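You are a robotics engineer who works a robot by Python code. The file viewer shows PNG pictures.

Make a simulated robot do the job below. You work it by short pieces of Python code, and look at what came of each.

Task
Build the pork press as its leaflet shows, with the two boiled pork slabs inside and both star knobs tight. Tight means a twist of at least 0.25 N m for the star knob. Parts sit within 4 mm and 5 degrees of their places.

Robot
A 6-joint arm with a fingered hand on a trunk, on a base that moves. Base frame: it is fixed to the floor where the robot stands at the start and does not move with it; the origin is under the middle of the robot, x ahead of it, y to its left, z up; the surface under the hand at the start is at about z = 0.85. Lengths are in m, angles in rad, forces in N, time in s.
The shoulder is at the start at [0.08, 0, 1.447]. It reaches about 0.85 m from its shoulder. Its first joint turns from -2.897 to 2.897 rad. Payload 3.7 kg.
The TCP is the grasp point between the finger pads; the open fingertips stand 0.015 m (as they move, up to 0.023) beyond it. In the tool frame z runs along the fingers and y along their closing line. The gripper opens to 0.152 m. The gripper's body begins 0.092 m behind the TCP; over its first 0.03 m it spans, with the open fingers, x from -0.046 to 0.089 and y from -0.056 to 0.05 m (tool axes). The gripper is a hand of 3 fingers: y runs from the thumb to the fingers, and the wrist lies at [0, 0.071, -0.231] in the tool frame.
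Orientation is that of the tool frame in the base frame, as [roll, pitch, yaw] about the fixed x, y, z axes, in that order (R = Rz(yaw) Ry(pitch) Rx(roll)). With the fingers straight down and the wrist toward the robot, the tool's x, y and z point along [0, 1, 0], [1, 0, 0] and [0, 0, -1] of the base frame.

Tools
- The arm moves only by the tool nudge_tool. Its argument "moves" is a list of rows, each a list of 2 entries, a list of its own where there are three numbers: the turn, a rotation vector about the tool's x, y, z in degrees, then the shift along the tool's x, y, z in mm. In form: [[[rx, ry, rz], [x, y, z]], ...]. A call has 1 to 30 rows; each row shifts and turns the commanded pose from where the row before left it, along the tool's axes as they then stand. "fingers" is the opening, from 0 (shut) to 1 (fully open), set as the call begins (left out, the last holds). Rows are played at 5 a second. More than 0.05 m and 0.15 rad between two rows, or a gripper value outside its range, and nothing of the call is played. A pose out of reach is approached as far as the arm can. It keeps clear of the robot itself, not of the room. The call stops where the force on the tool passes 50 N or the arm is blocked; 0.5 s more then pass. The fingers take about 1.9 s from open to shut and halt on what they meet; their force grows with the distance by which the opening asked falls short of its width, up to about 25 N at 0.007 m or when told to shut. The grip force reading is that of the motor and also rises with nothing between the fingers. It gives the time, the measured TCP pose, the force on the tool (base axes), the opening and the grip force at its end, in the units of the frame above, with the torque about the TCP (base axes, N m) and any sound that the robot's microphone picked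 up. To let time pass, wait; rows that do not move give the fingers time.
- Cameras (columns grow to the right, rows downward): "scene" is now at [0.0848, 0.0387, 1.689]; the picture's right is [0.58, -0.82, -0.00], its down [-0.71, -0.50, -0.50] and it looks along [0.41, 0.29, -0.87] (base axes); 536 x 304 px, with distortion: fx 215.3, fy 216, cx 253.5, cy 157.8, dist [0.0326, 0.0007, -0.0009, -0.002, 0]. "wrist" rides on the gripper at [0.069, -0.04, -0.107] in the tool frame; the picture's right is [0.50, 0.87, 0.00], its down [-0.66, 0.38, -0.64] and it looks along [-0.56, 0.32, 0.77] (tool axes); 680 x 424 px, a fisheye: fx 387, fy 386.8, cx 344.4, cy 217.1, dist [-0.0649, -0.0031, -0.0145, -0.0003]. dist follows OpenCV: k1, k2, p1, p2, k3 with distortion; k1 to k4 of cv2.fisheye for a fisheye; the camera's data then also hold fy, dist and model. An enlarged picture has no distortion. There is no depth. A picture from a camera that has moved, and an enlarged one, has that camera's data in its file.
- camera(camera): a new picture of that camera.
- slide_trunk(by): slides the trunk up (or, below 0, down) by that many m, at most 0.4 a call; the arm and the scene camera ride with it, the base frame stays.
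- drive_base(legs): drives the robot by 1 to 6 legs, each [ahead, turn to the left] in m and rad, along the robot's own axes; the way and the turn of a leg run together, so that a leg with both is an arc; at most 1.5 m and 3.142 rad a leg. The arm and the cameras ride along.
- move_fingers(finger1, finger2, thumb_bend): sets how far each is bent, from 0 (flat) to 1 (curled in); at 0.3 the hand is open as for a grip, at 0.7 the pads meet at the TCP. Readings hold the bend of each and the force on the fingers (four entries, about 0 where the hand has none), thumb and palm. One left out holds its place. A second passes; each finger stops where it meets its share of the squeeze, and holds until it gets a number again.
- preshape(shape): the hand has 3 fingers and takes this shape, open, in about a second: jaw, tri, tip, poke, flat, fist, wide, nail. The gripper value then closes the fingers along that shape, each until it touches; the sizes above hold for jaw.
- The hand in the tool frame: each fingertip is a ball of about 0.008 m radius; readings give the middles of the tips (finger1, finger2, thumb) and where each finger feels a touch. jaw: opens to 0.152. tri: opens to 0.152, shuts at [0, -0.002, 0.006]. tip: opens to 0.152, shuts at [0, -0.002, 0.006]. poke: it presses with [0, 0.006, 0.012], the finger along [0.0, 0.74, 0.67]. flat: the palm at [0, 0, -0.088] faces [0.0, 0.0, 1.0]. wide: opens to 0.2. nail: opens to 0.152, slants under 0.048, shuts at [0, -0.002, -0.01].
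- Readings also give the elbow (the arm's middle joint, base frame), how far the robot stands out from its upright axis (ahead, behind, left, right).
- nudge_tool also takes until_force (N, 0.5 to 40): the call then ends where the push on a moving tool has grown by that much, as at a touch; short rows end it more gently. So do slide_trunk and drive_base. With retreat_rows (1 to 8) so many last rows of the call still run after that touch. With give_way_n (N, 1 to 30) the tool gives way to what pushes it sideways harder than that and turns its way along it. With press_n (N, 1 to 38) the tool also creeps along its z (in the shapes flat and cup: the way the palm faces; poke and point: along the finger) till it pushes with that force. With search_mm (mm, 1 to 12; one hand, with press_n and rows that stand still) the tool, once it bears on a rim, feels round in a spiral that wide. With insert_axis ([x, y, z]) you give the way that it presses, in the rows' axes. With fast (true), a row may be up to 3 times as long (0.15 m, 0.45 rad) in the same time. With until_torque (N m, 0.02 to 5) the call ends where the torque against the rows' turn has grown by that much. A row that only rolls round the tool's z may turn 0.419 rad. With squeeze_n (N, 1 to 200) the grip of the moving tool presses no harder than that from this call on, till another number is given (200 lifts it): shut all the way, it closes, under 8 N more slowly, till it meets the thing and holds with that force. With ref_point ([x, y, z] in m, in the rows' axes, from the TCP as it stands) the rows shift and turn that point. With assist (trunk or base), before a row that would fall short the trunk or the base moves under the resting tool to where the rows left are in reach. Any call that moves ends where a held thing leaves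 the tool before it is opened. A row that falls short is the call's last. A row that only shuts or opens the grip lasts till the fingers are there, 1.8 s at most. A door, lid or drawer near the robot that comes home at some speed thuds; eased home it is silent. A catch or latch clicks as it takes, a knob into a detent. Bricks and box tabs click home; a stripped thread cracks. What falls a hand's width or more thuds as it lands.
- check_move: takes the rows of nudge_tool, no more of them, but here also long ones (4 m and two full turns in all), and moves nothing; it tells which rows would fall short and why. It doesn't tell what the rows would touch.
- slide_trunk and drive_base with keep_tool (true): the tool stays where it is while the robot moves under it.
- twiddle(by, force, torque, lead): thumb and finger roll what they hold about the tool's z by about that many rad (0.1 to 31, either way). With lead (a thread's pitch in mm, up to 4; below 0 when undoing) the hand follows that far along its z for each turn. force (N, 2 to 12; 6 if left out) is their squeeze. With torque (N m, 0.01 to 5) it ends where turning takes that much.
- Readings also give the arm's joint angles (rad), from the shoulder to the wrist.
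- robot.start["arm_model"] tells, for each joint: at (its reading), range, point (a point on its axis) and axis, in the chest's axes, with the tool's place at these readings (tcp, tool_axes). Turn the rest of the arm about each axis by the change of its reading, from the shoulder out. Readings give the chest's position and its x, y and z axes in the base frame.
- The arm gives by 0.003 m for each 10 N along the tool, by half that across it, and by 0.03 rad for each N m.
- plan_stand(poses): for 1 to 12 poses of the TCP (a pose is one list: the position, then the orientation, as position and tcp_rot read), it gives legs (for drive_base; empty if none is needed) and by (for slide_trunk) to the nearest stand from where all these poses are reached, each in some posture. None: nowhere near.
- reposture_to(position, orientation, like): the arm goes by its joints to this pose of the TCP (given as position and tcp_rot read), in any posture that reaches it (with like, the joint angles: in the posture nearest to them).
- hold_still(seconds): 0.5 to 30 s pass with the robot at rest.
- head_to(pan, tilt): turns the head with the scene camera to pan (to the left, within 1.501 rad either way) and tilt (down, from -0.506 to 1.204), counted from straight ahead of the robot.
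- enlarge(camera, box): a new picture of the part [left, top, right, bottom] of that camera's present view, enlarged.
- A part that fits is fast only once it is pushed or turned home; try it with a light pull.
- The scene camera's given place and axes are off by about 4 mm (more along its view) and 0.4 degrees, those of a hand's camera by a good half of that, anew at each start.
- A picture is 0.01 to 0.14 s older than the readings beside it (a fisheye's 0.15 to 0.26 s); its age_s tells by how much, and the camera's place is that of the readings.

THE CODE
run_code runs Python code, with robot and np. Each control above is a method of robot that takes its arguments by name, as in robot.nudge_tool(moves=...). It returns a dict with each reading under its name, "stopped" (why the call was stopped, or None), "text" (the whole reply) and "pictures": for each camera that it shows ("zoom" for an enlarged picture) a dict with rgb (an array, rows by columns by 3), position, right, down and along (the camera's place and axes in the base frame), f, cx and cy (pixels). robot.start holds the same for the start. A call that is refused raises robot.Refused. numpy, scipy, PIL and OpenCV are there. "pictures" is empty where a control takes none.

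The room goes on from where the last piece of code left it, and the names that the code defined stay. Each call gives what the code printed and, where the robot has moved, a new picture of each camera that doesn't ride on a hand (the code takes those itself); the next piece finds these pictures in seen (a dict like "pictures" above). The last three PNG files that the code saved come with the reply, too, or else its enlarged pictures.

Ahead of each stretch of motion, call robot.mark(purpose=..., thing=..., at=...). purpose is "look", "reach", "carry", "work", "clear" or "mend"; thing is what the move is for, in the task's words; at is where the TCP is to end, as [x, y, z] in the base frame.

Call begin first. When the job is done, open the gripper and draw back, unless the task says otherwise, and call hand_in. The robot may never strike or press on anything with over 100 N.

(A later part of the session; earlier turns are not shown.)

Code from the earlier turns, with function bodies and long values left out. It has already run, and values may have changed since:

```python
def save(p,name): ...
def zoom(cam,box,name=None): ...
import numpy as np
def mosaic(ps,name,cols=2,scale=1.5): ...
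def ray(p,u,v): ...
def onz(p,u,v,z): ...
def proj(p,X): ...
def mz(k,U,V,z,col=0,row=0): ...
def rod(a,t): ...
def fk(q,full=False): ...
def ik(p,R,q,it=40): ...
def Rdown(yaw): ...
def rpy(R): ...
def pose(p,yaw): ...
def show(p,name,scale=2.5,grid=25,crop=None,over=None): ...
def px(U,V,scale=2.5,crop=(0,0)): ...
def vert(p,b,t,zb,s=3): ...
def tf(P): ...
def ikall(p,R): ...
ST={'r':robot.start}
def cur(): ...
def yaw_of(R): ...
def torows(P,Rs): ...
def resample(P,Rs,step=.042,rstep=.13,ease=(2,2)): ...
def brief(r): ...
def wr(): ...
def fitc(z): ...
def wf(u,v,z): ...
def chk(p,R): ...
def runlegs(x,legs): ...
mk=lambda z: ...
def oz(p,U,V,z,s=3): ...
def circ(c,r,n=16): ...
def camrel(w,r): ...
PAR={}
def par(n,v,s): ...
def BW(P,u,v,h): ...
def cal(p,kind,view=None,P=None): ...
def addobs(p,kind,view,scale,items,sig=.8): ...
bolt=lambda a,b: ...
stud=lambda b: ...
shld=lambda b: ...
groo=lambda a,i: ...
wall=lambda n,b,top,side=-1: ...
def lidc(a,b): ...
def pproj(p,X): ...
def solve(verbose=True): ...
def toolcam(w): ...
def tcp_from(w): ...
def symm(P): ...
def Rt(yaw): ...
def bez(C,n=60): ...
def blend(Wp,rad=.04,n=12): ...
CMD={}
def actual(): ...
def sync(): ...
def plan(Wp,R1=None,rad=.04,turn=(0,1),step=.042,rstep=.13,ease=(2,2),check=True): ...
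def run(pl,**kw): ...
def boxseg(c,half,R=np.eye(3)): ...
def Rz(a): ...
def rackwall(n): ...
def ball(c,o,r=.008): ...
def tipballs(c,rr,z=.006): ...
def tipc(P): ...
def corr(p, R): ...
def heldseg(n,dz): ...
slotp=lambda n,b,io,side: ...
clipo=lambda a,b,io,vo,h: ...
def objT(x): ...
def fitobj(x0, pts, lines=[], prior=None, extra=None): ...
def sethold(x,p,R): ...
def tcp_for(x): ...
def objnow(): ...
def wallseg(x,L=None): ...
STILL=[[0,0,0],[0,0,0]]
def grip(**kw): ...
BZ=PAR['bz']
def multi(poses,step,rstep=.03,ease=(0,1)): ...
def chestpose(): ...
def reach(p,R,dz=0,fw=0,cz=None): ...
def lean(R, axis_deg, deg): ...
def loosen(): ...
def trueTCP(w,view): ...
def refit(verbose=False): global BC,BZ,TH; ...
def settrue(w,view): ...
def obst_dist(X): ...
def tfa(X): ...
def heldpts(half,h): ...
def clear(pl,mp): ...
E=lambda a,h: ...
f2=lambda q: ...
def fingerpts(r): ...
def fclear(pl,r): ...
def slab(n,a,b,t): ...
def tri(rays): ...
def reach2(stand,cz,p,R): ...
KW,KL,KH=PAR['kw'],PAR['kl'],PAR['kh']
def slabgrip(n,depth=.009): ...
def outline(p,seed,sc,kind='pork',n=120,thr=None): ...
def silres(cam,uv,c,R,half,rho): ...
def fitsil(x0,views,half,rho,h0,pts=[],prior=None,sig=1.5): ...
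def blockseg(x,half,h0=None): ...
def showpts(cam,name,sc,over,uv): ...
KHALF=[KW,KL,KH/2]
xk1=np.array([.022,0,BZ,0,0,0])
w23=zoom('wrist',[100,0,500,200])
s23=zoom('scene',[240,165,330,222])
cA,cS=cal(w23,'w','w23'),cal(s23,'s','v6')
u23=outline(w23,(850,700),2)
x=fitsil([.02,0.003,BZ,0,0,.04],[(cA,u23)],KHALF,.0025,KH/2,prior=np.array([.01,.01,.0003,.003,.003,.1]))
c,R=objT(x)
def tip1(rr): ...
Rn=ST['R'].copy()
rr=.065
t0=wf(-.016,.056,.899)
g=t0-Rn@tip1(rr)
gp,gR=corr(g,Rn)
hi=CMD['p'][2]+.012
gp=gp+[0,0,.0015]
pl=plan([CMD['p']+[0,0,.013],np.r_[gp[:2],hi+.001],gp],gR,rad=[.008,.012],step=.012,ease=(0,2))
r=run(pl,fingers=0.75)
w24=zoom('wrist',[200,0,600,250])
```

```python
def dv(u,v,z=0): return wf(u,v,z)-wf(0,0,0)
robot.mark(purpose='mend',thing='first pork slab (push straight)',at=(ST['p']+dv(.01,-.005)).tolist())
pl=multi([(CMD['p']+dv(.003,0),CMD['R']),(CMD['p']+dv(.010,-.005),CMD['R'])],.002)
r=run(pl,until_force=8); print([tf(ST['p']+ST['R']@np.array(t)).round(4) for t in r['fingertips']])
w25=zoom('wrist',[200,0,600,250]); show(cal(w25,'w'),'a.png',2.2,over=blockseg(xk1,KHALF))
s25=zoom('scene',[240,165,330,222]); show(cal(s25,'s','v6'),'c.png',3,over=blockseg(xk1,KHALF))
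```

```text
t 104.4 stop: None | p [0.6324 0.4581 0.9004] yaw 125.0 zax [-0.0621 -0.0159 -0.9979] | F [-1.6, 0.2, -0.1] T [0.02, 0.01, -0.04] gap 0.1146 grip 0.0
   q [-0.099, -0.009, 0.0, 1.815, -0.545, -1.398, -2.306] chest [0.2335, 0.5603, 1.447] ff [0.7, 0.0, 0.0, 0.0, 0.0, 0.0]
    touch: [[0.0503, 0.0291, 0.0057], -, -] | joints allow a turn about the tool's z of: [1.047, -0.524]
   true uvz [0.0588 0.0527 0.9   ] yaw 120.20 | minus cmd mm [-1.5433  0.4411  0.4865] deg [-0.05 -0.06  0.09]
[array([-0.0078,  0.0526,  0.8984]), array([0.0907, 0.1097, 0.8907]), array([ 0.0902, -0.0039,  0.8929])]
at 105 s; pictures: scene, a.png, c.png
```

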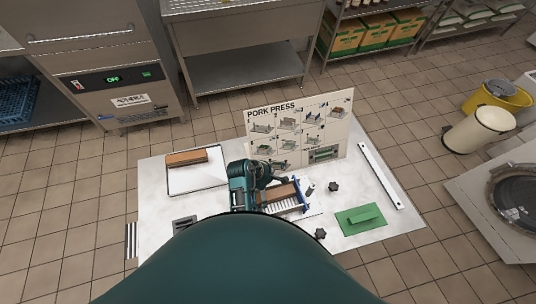

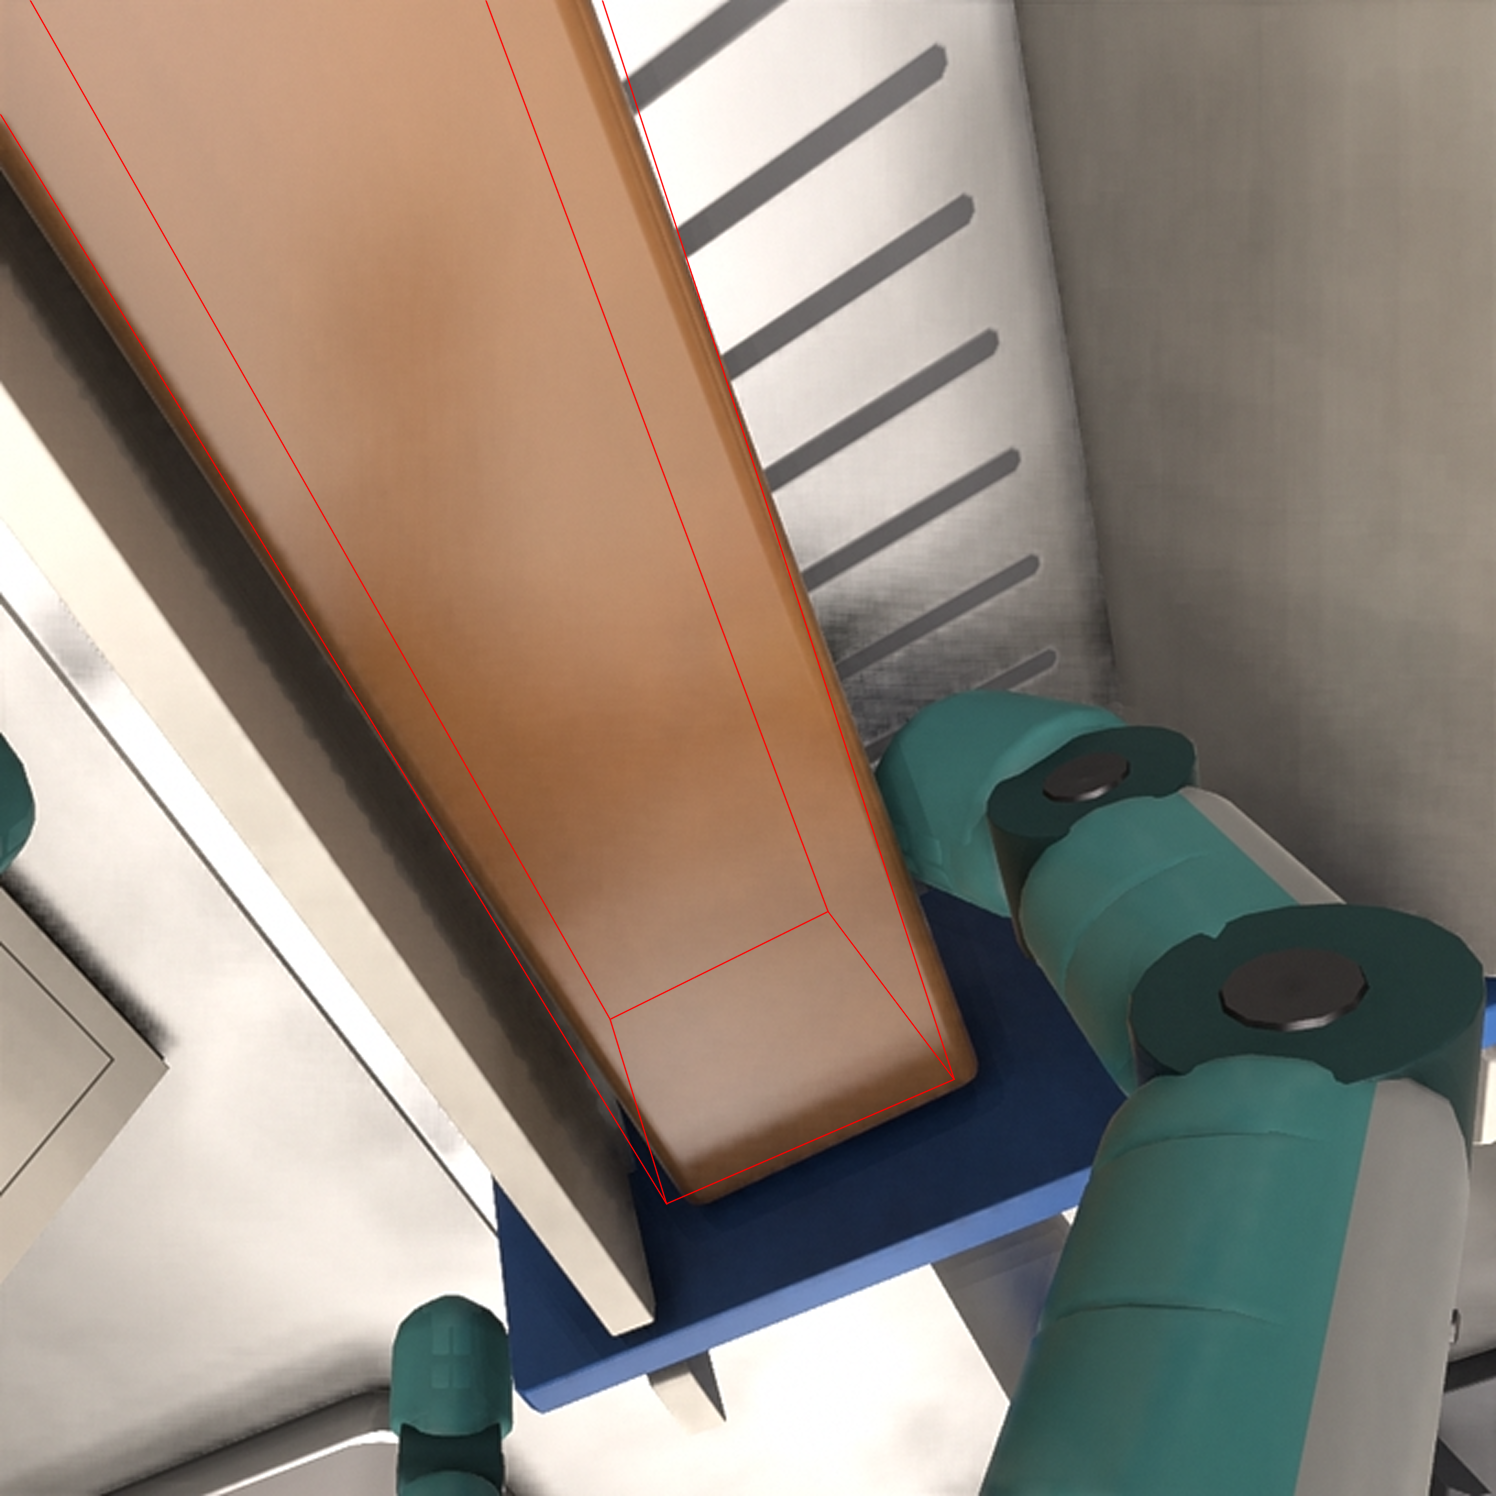

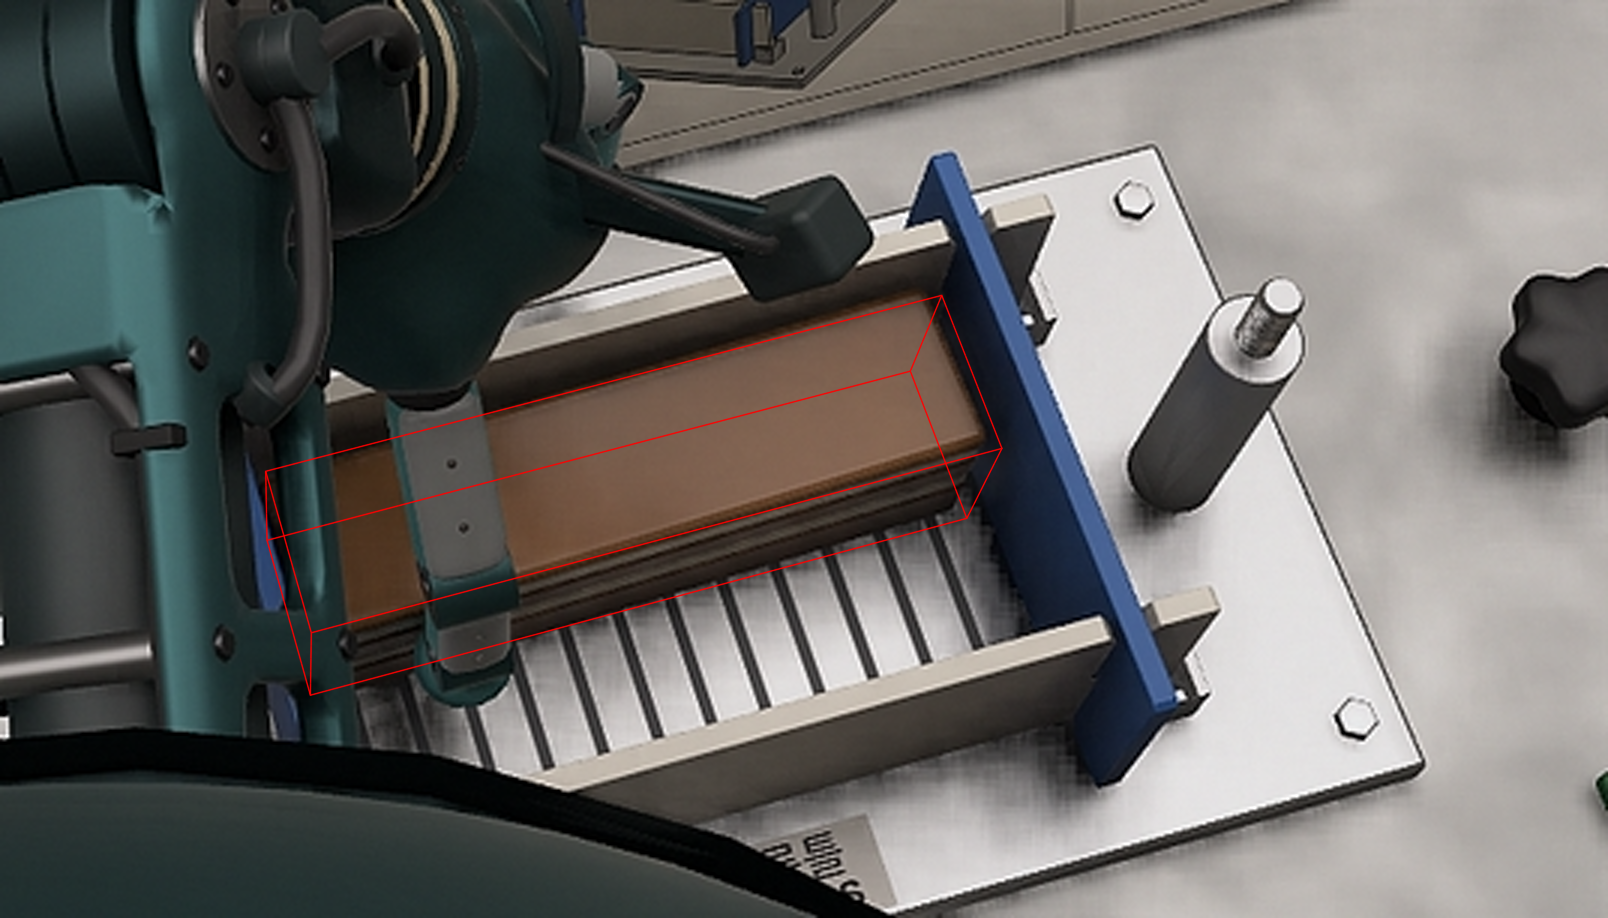

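```python
robot.mark(purpose='mend',thing='first pork slab (draw it 3 mm to the right)',at=wf(.069,.05,.918).tolist())
r=run(plan([CMD['p']+dv(-.001,0,.024)],step=.012,ease=(0,0),check=False))
g=wf(.018,.05,.9185)-ST['R']@tip1(.05); gp,gR=corr(g,ST['R']); print(tf(g))
pl=multi([(gp+[0,0,.004],CMD['R']),(gp,CMD['R']),(gp-[0,0,.008],CMD['R'])],.003)
pl['rows']=pl['rows']
r=run(pl,fingers=0.55,until_force=4); print([tf(ST['p']+ST['R']@np.array(t)).round(4) for t in r['fingertips']])
s26=zoom('scene',[240,165,330,222]); show(cal(s26,'s','v6'),'c.png',3,over=blockseg(xk1,KHALF))
```

```text
t 105.5 stop: None | p [0.6321 0.4598 0.9252] yaw 125.0 zax [-0.0603 -0.0184 -0.998 ] | F [-0.4, -0.1, -0.1] T [-0.02, 0.0, 0.0] gap 0.1135 grip 0.1
   q [-0.103, -0.003, 0.0, 1.906, -0.539, -1.48, -2.351] chest [0.2337, 0.5604, 1.447] ff [0.1, 0.0, 0.0, 0.0, 0.1, 0.1]
    joints allow a turn about the tool's z of: [0.873, -0.524]
   true uvz [0.0579 0.0541 0.9258] yaw 120.27 | minus cmd mm [-1.3483  1.775   2.343 ] deg [-0.14 -0.19  0.15]
[0.0683 0.0503 0.9214]
t 107.6 stop: stopped in row 8: the force on the tool changed by as much as was asked; the commanded pose now lies on the row's line, as far along as the tool got | p [0.6437 0.4563 0.9223] yaw 124.9 zax [-0.0645 -0.0176 -0.9978] | F [0.6, -0.6, 0.4] T [0.02, 0.02, -0.03] gap 0.0838 grip 0.1
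   q [-0.093, 0.033, 0.0, 1.85, -0.536, -1.461, -2.353] chest [0.2338, 0.5603, 1.447] ff [0.9, 0.0, 0.0, 0.0, 0.0, 0.0]
    touch: [[0.0446, 0.03, 0.0167], -, -] | joints allow a turn about the tool's z of: [0.873, -0.524] | stopped in row 8: the force on the tool changed by as much as was asked; the commanded pose now lies on the row's line, as far along as the tool got
   true uvz [0.0699 0.0481 0.9233] yaw 120.26 | minus cmd mm [0. 0. 0.] deg [0. 0. 0.]
[array([0.0188, 0.0487, 0.9213]), array([0.0944, 0.091 , 0.9156]), array([0.0948, 0.0055, 0.9166])]
at 108 s; pictures: scene, c.png
```

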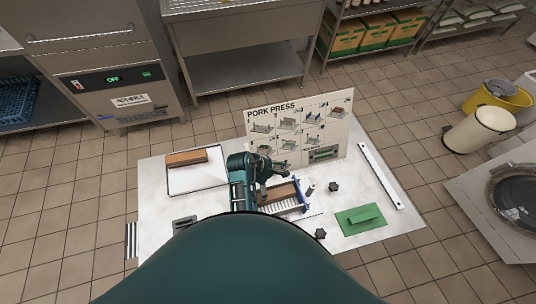

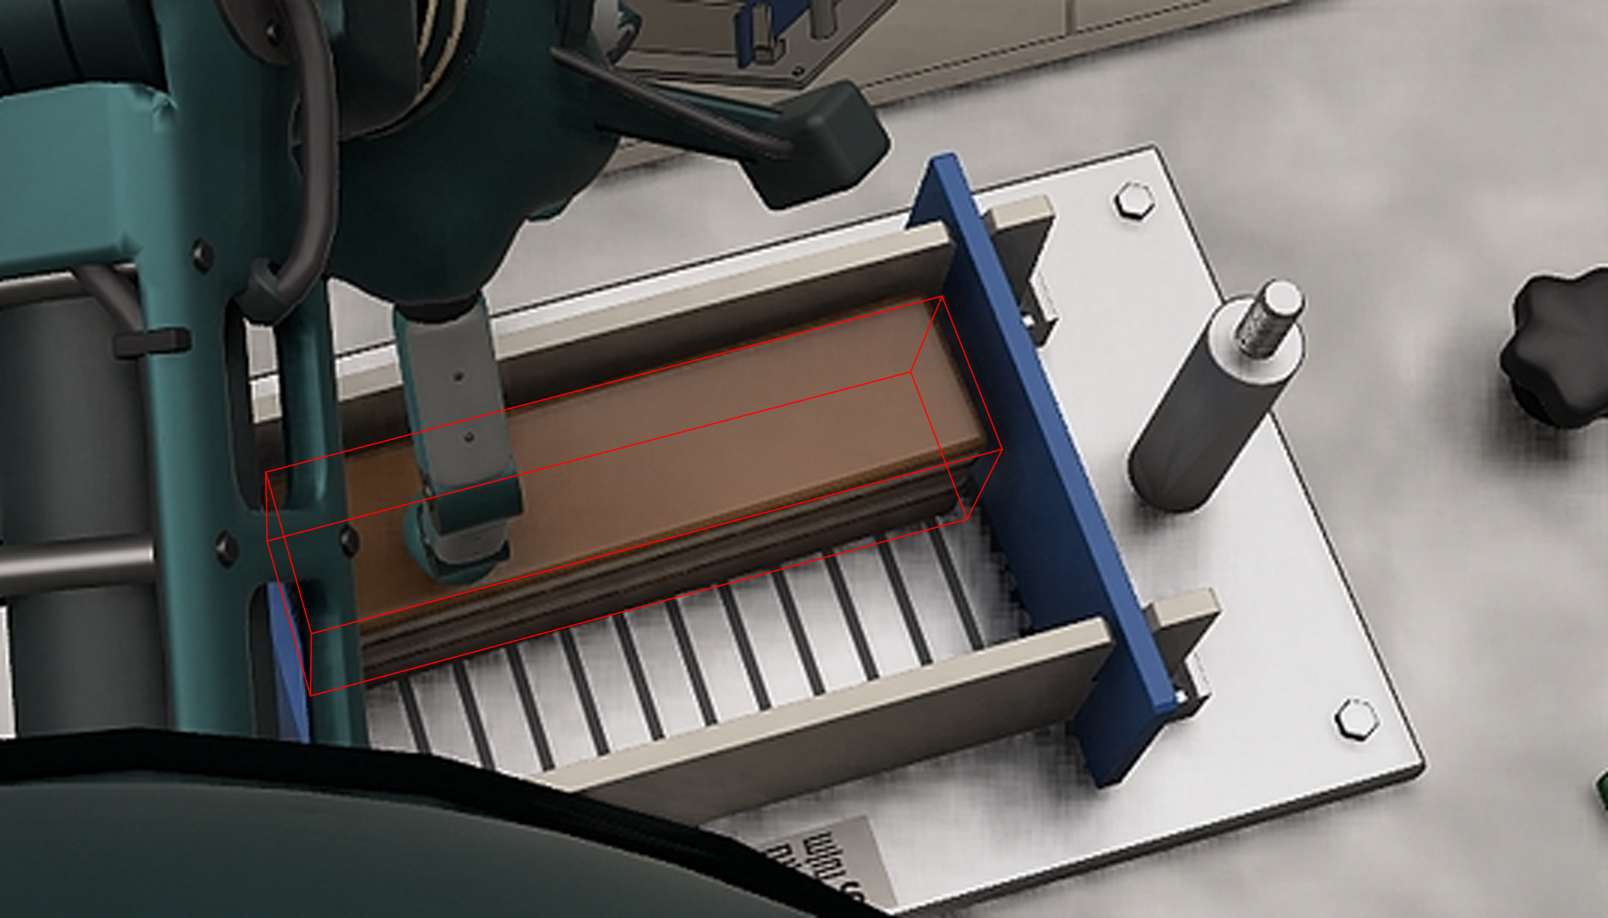

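```python
p0=CMD['p'].copy()
pl=multi([(p0+dv(0,0,-.0022),CMD['R']),(p0+dv(.002,-.004,-.0022),CMD['R'])],.0012,ease=(0,0))
pl['rows']+=[STILL]
r=run(pl)
s27=zoom('scene',[240,165,330,222]); show(cal(s27,'s','v6'),'c.png',3,over=blockseg(xk1,KHALF))
w27=zoom('wrist',[200,0,600,250]); show(cal(w27,'w'),'a.png',2,over=blockseg(xk1,KHALF))
```

```text
t 109.1 stop: None | p [0.6439 0.453  0.9209] yaw 124.9 zax [-0.0687 -0.0169 -0.9975] | F [-0.6, 1.3, 3.5] T [0.02, 0.18, -0.05] gap 0.0831 grip 0.1
   q [-0.08, 0.038, 0.0, 1.838, -0.532, -1.456, -2.36] chest [0.2334, 0.5608, 1.447] ff [3.5, 0.0, 0.0, 0.1, 0.1, 0.0]
    touch: [[0.0432, 0.0282, 0.0156], -, -] | joints allow a turn about the tool's z of: [0.873, -0.524]
   true uvz [0.0696 0.0467 0.9209] yaw 120.29 | minus cmd mm [-2.2755  2.6197 -0.2694] deg [0.04 0.27 0.04]
at 109 s; pictures: scene, c.png, a.png
```

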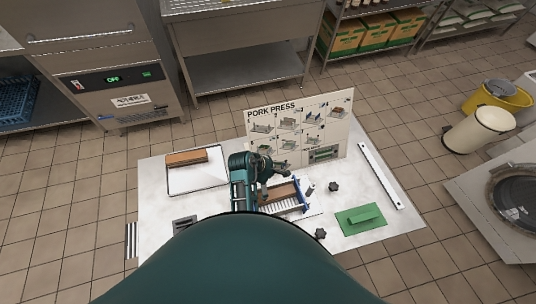

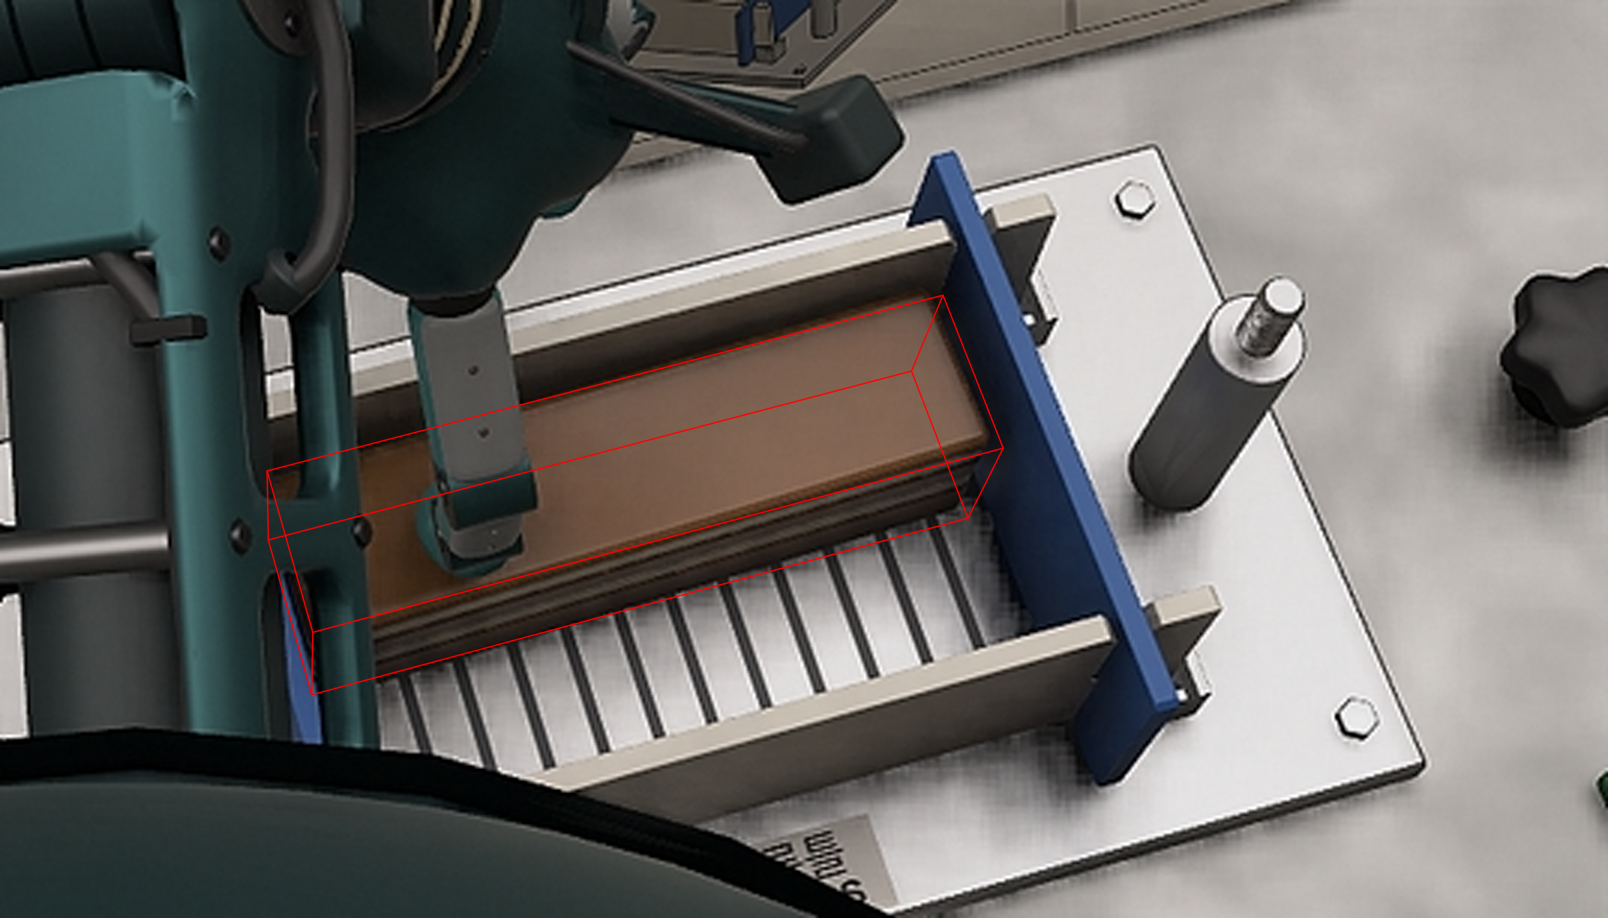

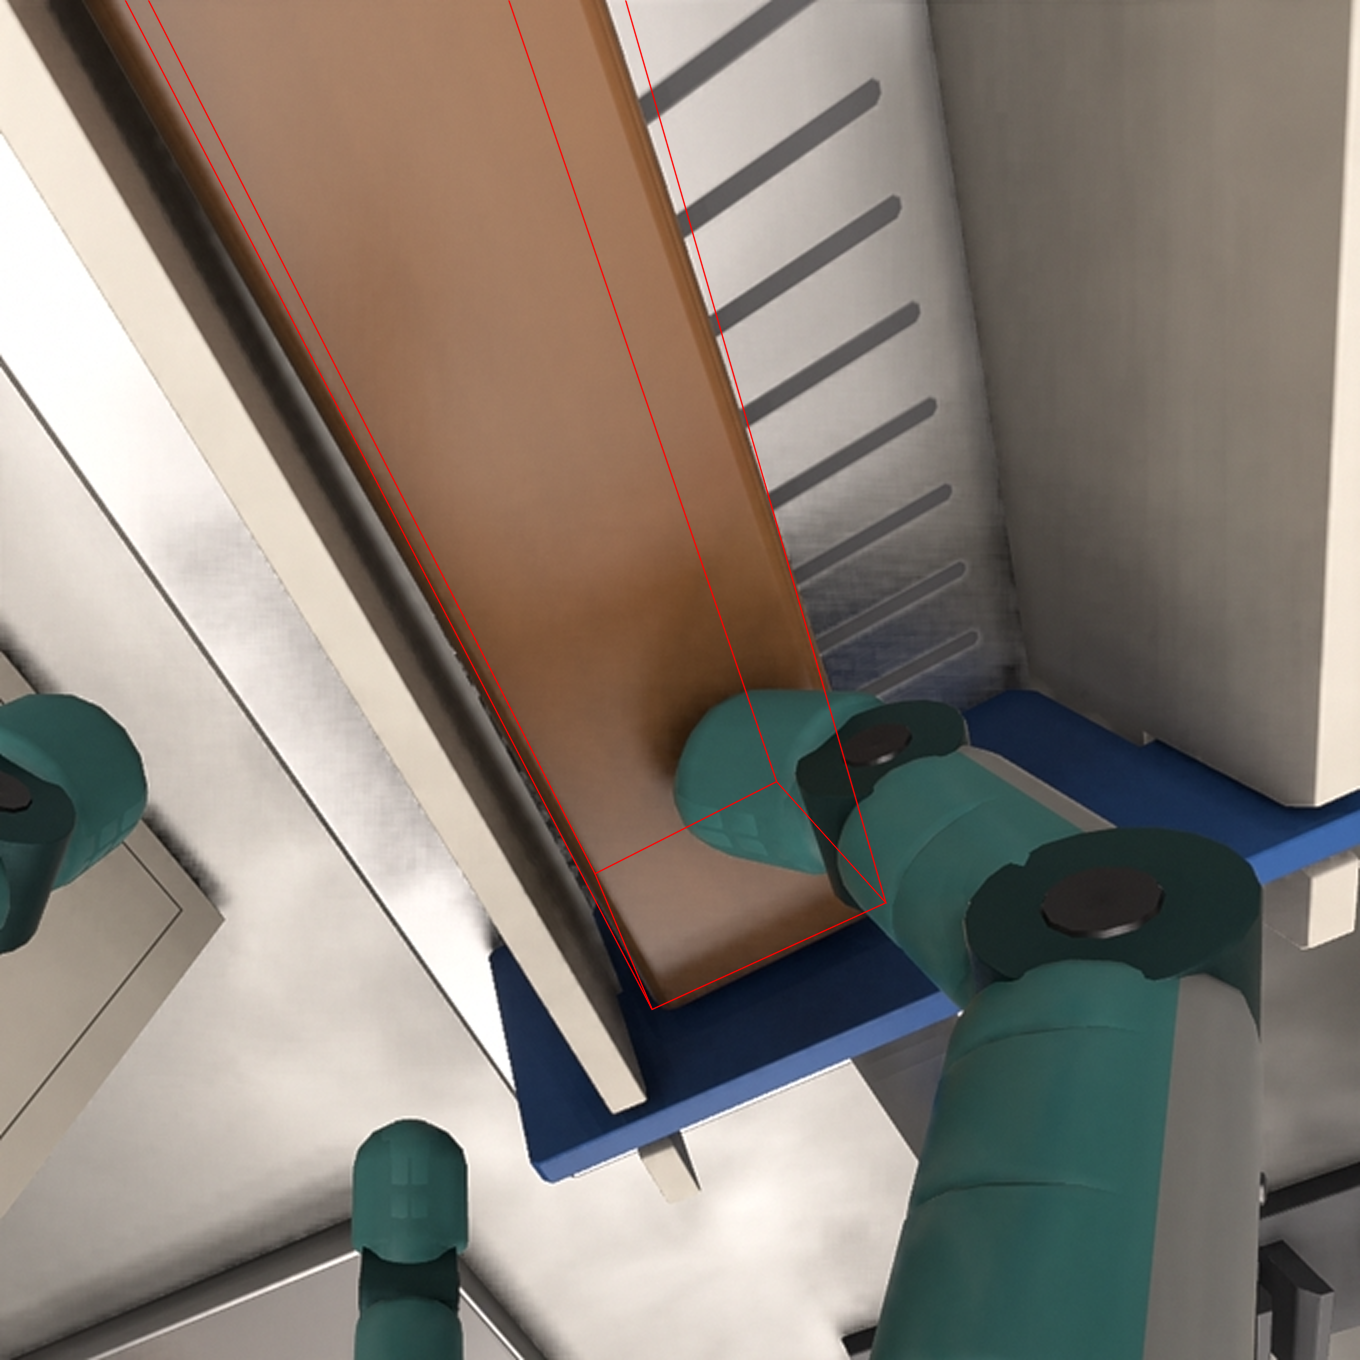

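```python
import inspect
print(xk1, KHALF)
print(ST['p'], tf(ST['p']))
```

```text
[0.022  0.     0.8597 0.     0.     0.    ] [np.float64(0.020034745456895563), np.float64(0.08395983502337698), np.float64(0.02445011382033306)]
[0.6448 0.4552 0.9209] [0.0696 0.0467 0.9209]
at 109 s; pictures: none, as the robot has not moved
```

```python
z=zoom('scene',[240,165,330,222]); zc=cal(z,'s','v6')
print(np.asarray(z['rgb']).shape)
show(zc,'a.png',2,over=blockseg(xk1,KHALF))
show(zc,'b.png',2)
s=robot.camera(camera='scene')['pictures']['scene']; show(s,'c.png',2.5)
print(PAR)
```

```text
(306, 536, 3)
{'st0': np.float64(0.005897939553455023), 'sr0': np.float64(-0.005406143224327607), 'st1': np.float64(-0.0037374383146880777), 'sr1': np.float64(0.0021685848688125097), 'st2': np.float64(0.00695789434533072), 'sr2': np.float64(0.001845166142847516), 'wt0': np.float64(0.0027902007817708005), 'wr0': np.float64(-0.002863272358018823), 'wt1': np.float64(0.0017234411431114281), 'wr1': np.float64(0.0001656963258543128), 'wt2': np.float64(-0.0009371342202728366), 'wr2': np.float64(-0.0020443907562664723), 'bx': np.float64(0.5793782016230964), 'by': np.float64(0.402881189579321), 'bz': np.float64(0.8597484083640556), 'ba': np.float64(0.08403573117309432), 'bu': np.float64(0.06992796366858564), 'bv': np.float64(0.15515014521547046), 'bh': np.float64(0.002860744070319235), 'pv': np.float64(0.13738793480643663), 'ph': np.float64(0.08603303452481428), 'sh': np.float64(0.11112378436904369), 'gu': np.float64(0.037652387836957374), 'gv': np.float64(0.07497863444275331), 'cuo': np.float64(0.05824452862045456), 'cuc': np.float64(0.048939154505257355), 'cvi': np.float64(0.09918194493902877), 'cvo': np.float64(0.11848634689740521), 'wl': np.float64(0.11191229428840178), 'wh': np.float64(0.0646210643187594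), 'rz': np.float64(-0.0011220408491974896), 'rv': np.float64(0.3510306894099957), 'bl': np.float64(0.07004146954557311), 'L1': np.float64(0.015181598851682425), 'L2': np.float64(-0.03493147384800303), 'B1': np.float64(-0.08518241701339505), 'B2': np.float64(-0.13529774760141527), 'lu': np.float64(-0.14154741391111525), 'lv': np.float64(-0.2945389970641127), 'la': np.float64(0.0009239437203815544), 'lw': np.float64(0.044367895779964237), 'll': np.float64(0.08684062426130575), 'lz': np.float64(-0.0025632558239971964), 'v1t0': np.float64(-6.750709126490116e-05), 'v1r0': np.float64(3.539597893731688e-05), 'v1t1': np.float64(-3.2748103993806566e-05), 'v1r1': np.float64(-0.00021549455527991398), 'v1t2': np.float64(0.0001772097699982574), 'v1r2': np.float64(7.202970783619298e-07), 'v0t0': np.float64(0.00036260254142124763), 'v0r0': np.float64(-0.0010792669821466257), 'v0t1': np.float64(0.0002966118748576944), 'v0r1': np.float64(0.0011352350137454586), 'v0t2': np.float64(-0.00021341150002627542), 'v0r2': np.float64(-7.837091613848876e-05), 'w2t0': np.float64(0.0007519451109121145), 'w2r0': np.float64(0.0006965321530963482), 'w2t1': np.float64(-0.0008514014824906101), 'w2r1': np.float64(7.168776648250355e-05), 'w2t2': np.float64(-0.0004366924968667336), 'w2r2': np.float64(0.00041027365953508806), 'w3t0': np.float64(-0.0014856493970331775), 'w3r0': np.float64(0.000530317779906121), 'w3t1': np.float64(-0.0011673176612998024), 'w3r1': np.float64(-0.004771970345562246), 'w3t2': np.float64(0.000385314068031325), 'w3r2': np.float64(0.0033382314959891856), 'sv': np.float64(0.09114041759971078), 'sw': np.float64(0.0036945482238501495), 'sd': np.float64(0.03142944372572509), 'ch': np.float64(0.01817409402813174), 'w4t0': np.float64(0.0006415717082916951), 'w4r0': np.float64(-0.0009399554141464867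), 'w4t1': np.float64(0.0003251250021158076), 'w4r1': np.float64(0.0015656455473898204), 'w4t2': np.float64(0.0008415478801629307), 'w4r2': np.float64(-0.00035662075882430925), 'v2t0': np.float64(-2.4966504619236514e-05), 'v2r0': np.float64(3.2221466300425005e-05), 'v2t1': np.float64(-3.0796139544666446e-05), 'v2r1': np.float64(-0.00013554409239561005), 'v2t2': np.float64(5.204090929224031e-05), 'v2r2': np.float64(4.584417085812793e-05), 'w5t0': np.float64(0.0006553474608418288), 'w5r0': np.float64(-0.0005133701112378571), 'w5t1': np.float64(0.0014672457330364007), 'w5r1': np.float64(0.00045919792717851626), 'w5t2': np.float64(-0.0006540828616244574), 'w5r2': np.float64(-0.0010260712613510677), 'v3t0': np.float64(-3.031872253540087e-05), 'v3r0': np.float64(0.00012844571072223712), 'v3t1': np.float64(-6.25110216085923e-05), 'v3r1': np.float64(4.9319149353386554e-06), 'v3t2': np.float64(-4.159114838302821e-05), 'v3r2': np.float64(-4.002214076280387e-05), 'w7t0': np.float64(0.0002649065332618499), 'w7r0': np.float64(-0.0002652214341651967), 'w7t1': np.float64(0.0010394512229378915), 'w7r1': np.float64(0.00014848263205592015), 'w7t2': np.float64(-0.0006454237617211378), 'w7r2': np.float64(0.0006282031575875496), 'w8t0': np.float64(0.00013435517412835465), 'w8r0': np.float64(-0.0006848830159339777), 'w8t1': np.float64(0.0014079477437507748), 'w8r1': np.float64(0.0009999137626702046), 'w8t2': np.float64(-0.0011894500179491728), 'w8r2': np.float64(-0.002612519885516947), 'v4t0': np.float64(-9.074044633706944e-05), 'v4r0': np.float64(9.999625696446863e-05), 'v4t1': np.float64(-1.926887148958347e-05), 'v4r1': np.float64(-0.00035629935910983364), 'v4t2': np.float64(3.153950504998506e-05), 'v4r2': np.float64(5.787851028165827e-05), 'w9t0': np.float64(7.91414908118103e-05), 'w9r0':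 np.float64(-0.0010557110539352725), 'w9t1': np.float64(0.0013415812169881968), 'w9r1': np.float64(-0.00036126859108162715), 'w9t2': np.float64(8.896089371371458e-05), 'w9r2': np.float64(0.0005151707528327791), 'w11t0': np.float64(-0.0005975307776783547), 'w11r0': np.float64(0.0004521065215308713), 'w11t1': np.float64(-0.0010756678941592863), 'w11r1': np.float64(-0.0006220874183321778), 'w11t2': np.float64(-0.0008500612172390719), 'w11r2': np.float64(-0.00029864849715233177), 'w13t0': np.float64(5.6734203584627966e-05), 'w13r0': np.float64(6.876705989983665e-05), 'w13t1': np.float64(0.00013200355824645422), 'w13r1': np.float64(0.0025818788194893723), 'w13t2': np.float64(2.5198447647346686e-05), 'w13r2': np.float64(-0.0012050122015931242), 'w14t0': np.float64(-6.415716308547008e-05), 'w14r0': np.float64(0.000684698608179271), 'w14t1': np.float64(-0.0009079753722168872), 'w14r1': np.float64(-0.0001202857976425079), 'w14t2': np.float64(1.368314318227137e-05), 'w14r2': np.float64(-0.0002593114550851696), 'P1u': np.float64(0.19729369094937305), 'P1v': np.float64(0.28118593666297853), 'P1a': np.float64(0.023474128800223516), 'P2u': np.float64(0.27942552605967036), 'P2v': np.float64(0.30548602789567875), 'P2a': np.float64(-0.05349936532113738), 'kw': np.float64(0.020029722215987936), 'kl': np.float64(0.08394556409165824), 'kh': np.float64(0.04890702490459005), 'kz': np.float64(-0.006011301712840403), 'w21t0': np.float64(-0.00041413543096526867), 'w21r0': np.float64(1.6626814408727974e-06), 'w21t1': np.float64(-0.0001956538566872167), 'w21r1': np.float64(-0.0008213614520193651), 'w21t2': np.float64(0.00159449506301579), 'w21r2': np.float64(0.00018309745533416402), 'v5t0': np.float64(-3.950913887193948e-05), 'v5r0': np.float64(0.00022296694779386938), 'v5t1': np.float64(-8.317382983484262e-05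), 'v5r1': np.float64(-0.00016349887684313766), 'v5t2': np.float64(2.3697519606430864e-05), 'v5r2': np.float64(3.723740425966556e-05), 'w23t0': np.float64(0.0011014620247729455), 'w23r0': np.float64(0.0005313666604449888), 'w23t1': np.float64(-0.0011170345209904823), 'w23r1': np.float64(0.00014694648772256347), 'w23t2': np.float64(0.0005175651471823557), 'w23r2': np.float64(0.0006926848870590337), 'v6t0': np.float64(-1.4245166608073215e-05), 'v6r0': np.float64(0.0003341909663177815), 'v6t1': np.float64(-0.00010987793175883646), 'v6r1': np.float64(-8.533091850333433e-05), 'v6t2': np.float64(1.0391333955273096e-05), 'v6r2': np.float64(1.4021210655238197e-05)}
at 109 s; pictures: a.png, b.png, c.png
```

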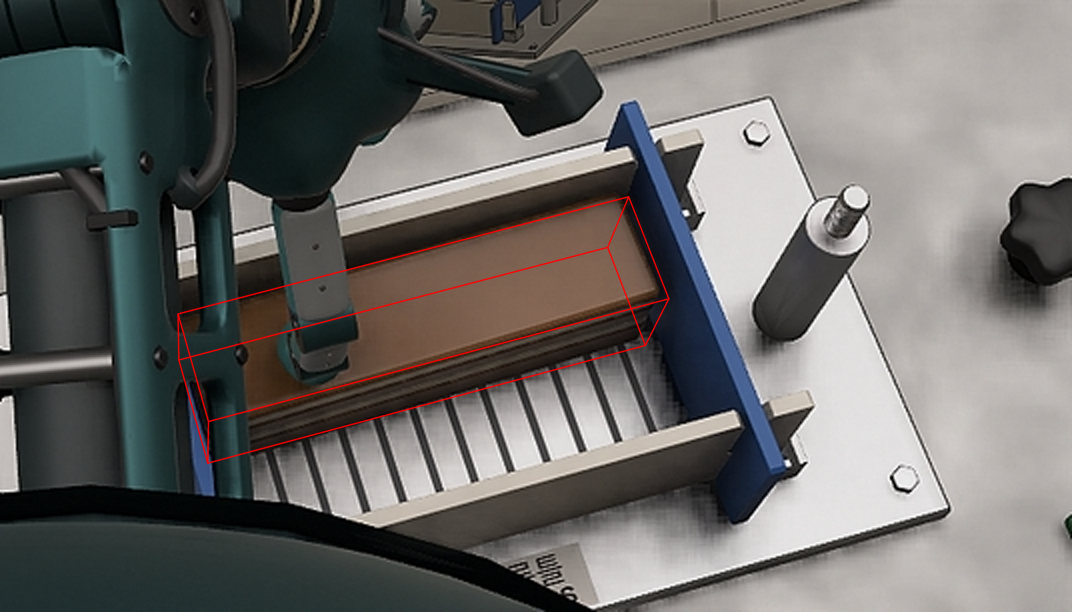

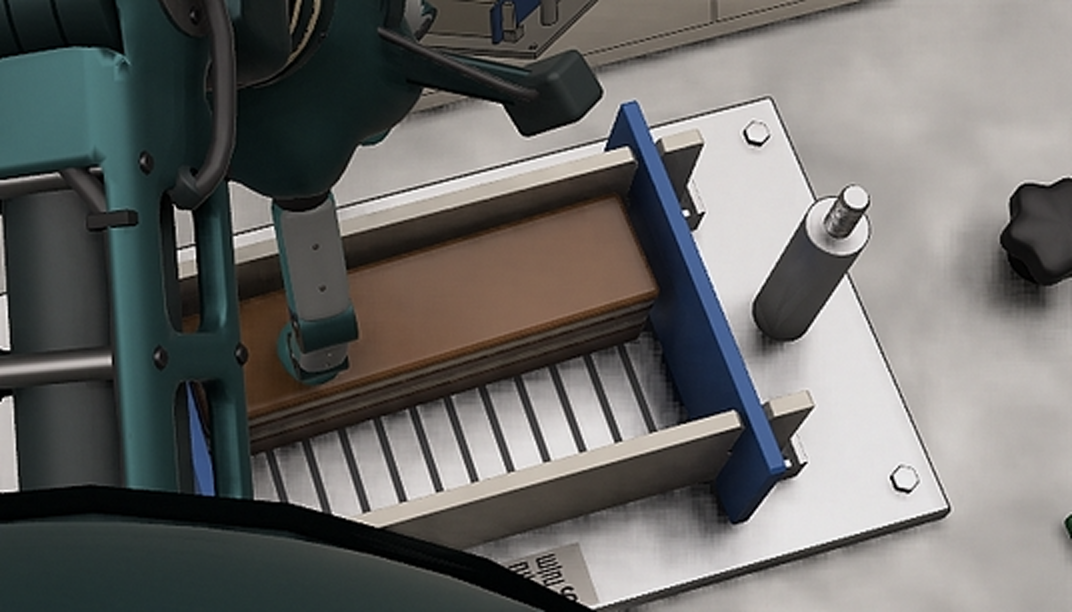

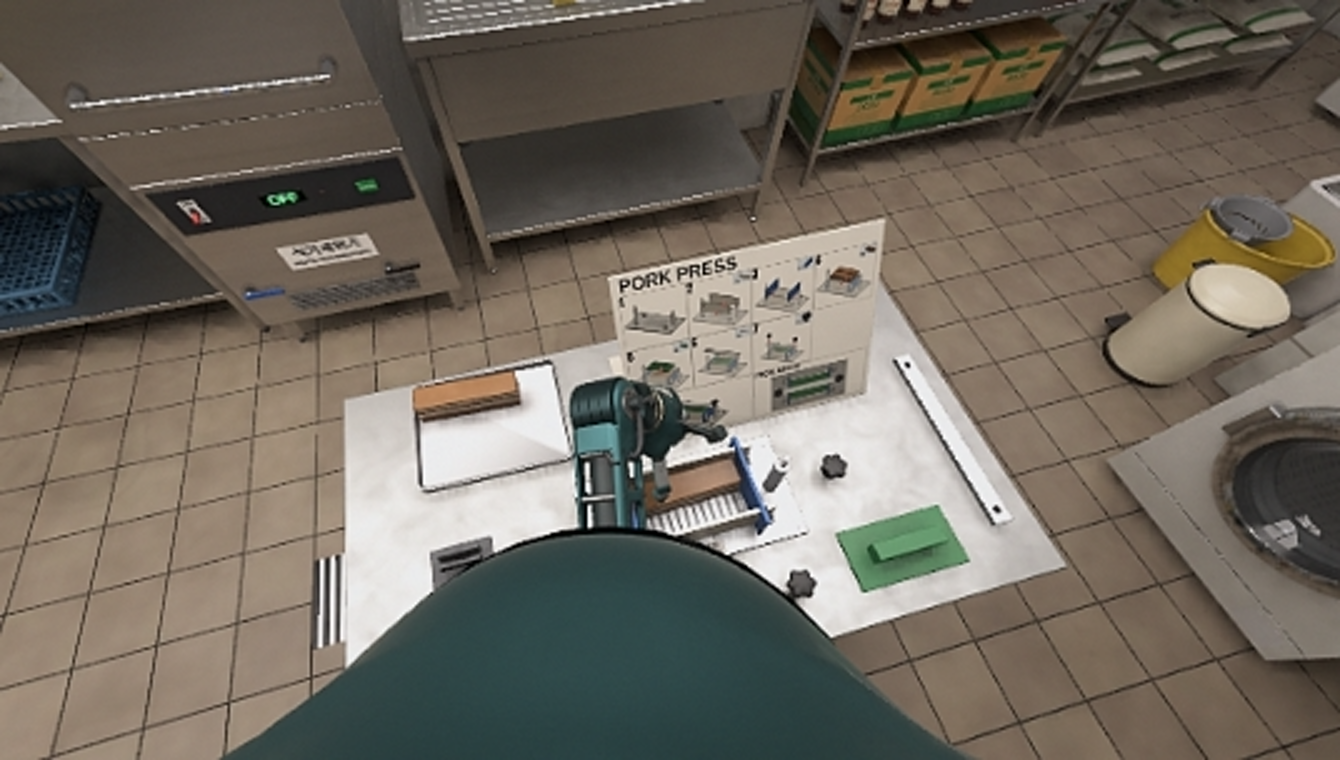

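```python
print(tf(CMD['p']),tf(ST['p']))
robot.mark(purpose='mend',thing='first pork slab',at=[float(x) for x in CMD['p']+dv(0.001,-.0035)])
pl=multi([(CMD['p']+dv(0.001,-.0035,-.0005),CMD['R'])],.0012)
r=run(pl)
z=zoom('scene',[240,165,330,222]); zc=cal(z,'s','v6')
show(zc,'a.png',2,over=blockseg(xk1,KHALF))
```

```text
[0.0719 0.0441 0.9211] [0.0696 0.0467 0.9209]
t 110.0 stop: None | p [0.645  0.4494 0.9195] yaw 124.9 zax [-0.0711 -0.0186 -0.9973] | F [-0.3, 1.1, 5.8] T [-0.01, 0.33, -0.06] gap 0.0827 grip 0.0
   q [-0.072, 0.044, 0.0, 1.831, -0.529, -1.452, -2.367] chest [0.2337, 0.5593, 1.447] ff [5.7, 0.0, 0.0, 0.0, 0.0, 0.1]
    touch: [[0.042, 0.0277, 0.016], -, -] | joints allow a turn about the tool's z of: [1.047, -0.524]
   true uvz [0.0695 0.0429 0.9197] yaw 120.12 | minus cmd mm [-3.4175  2.3585 -0.9023] deg [ 0.    0.44 -0.13]
at 110 s; pictures: scene, a.png
```

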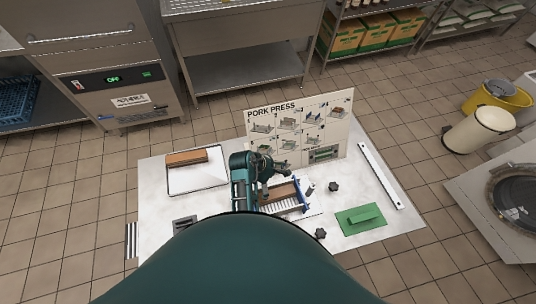

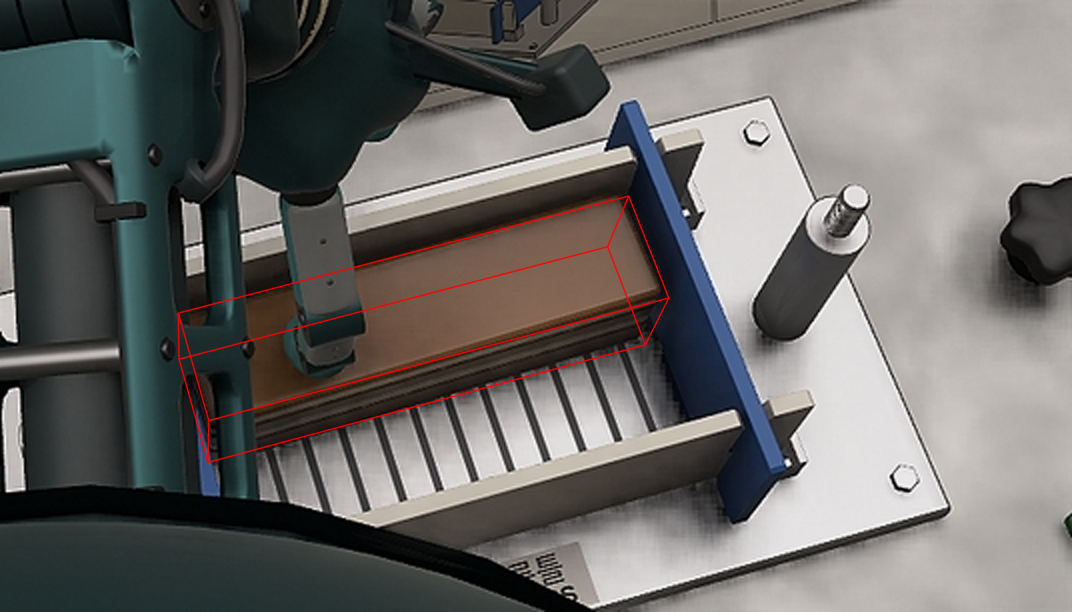

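```python
z=zoom('scene',[270,170,320,215]); zc=cal(z,'s','v6')
show(zc,'a.png',2,over=blockseg(xk1,KHALF))
show(zc,'b.png',2)
w=wr(); wc=cal(w,'w'); show(wc,'c.png',1.6,over=blockseg(xk1,KHALF))
```

```text
at 110 s; pictures: a.png, b.png, c.png
```

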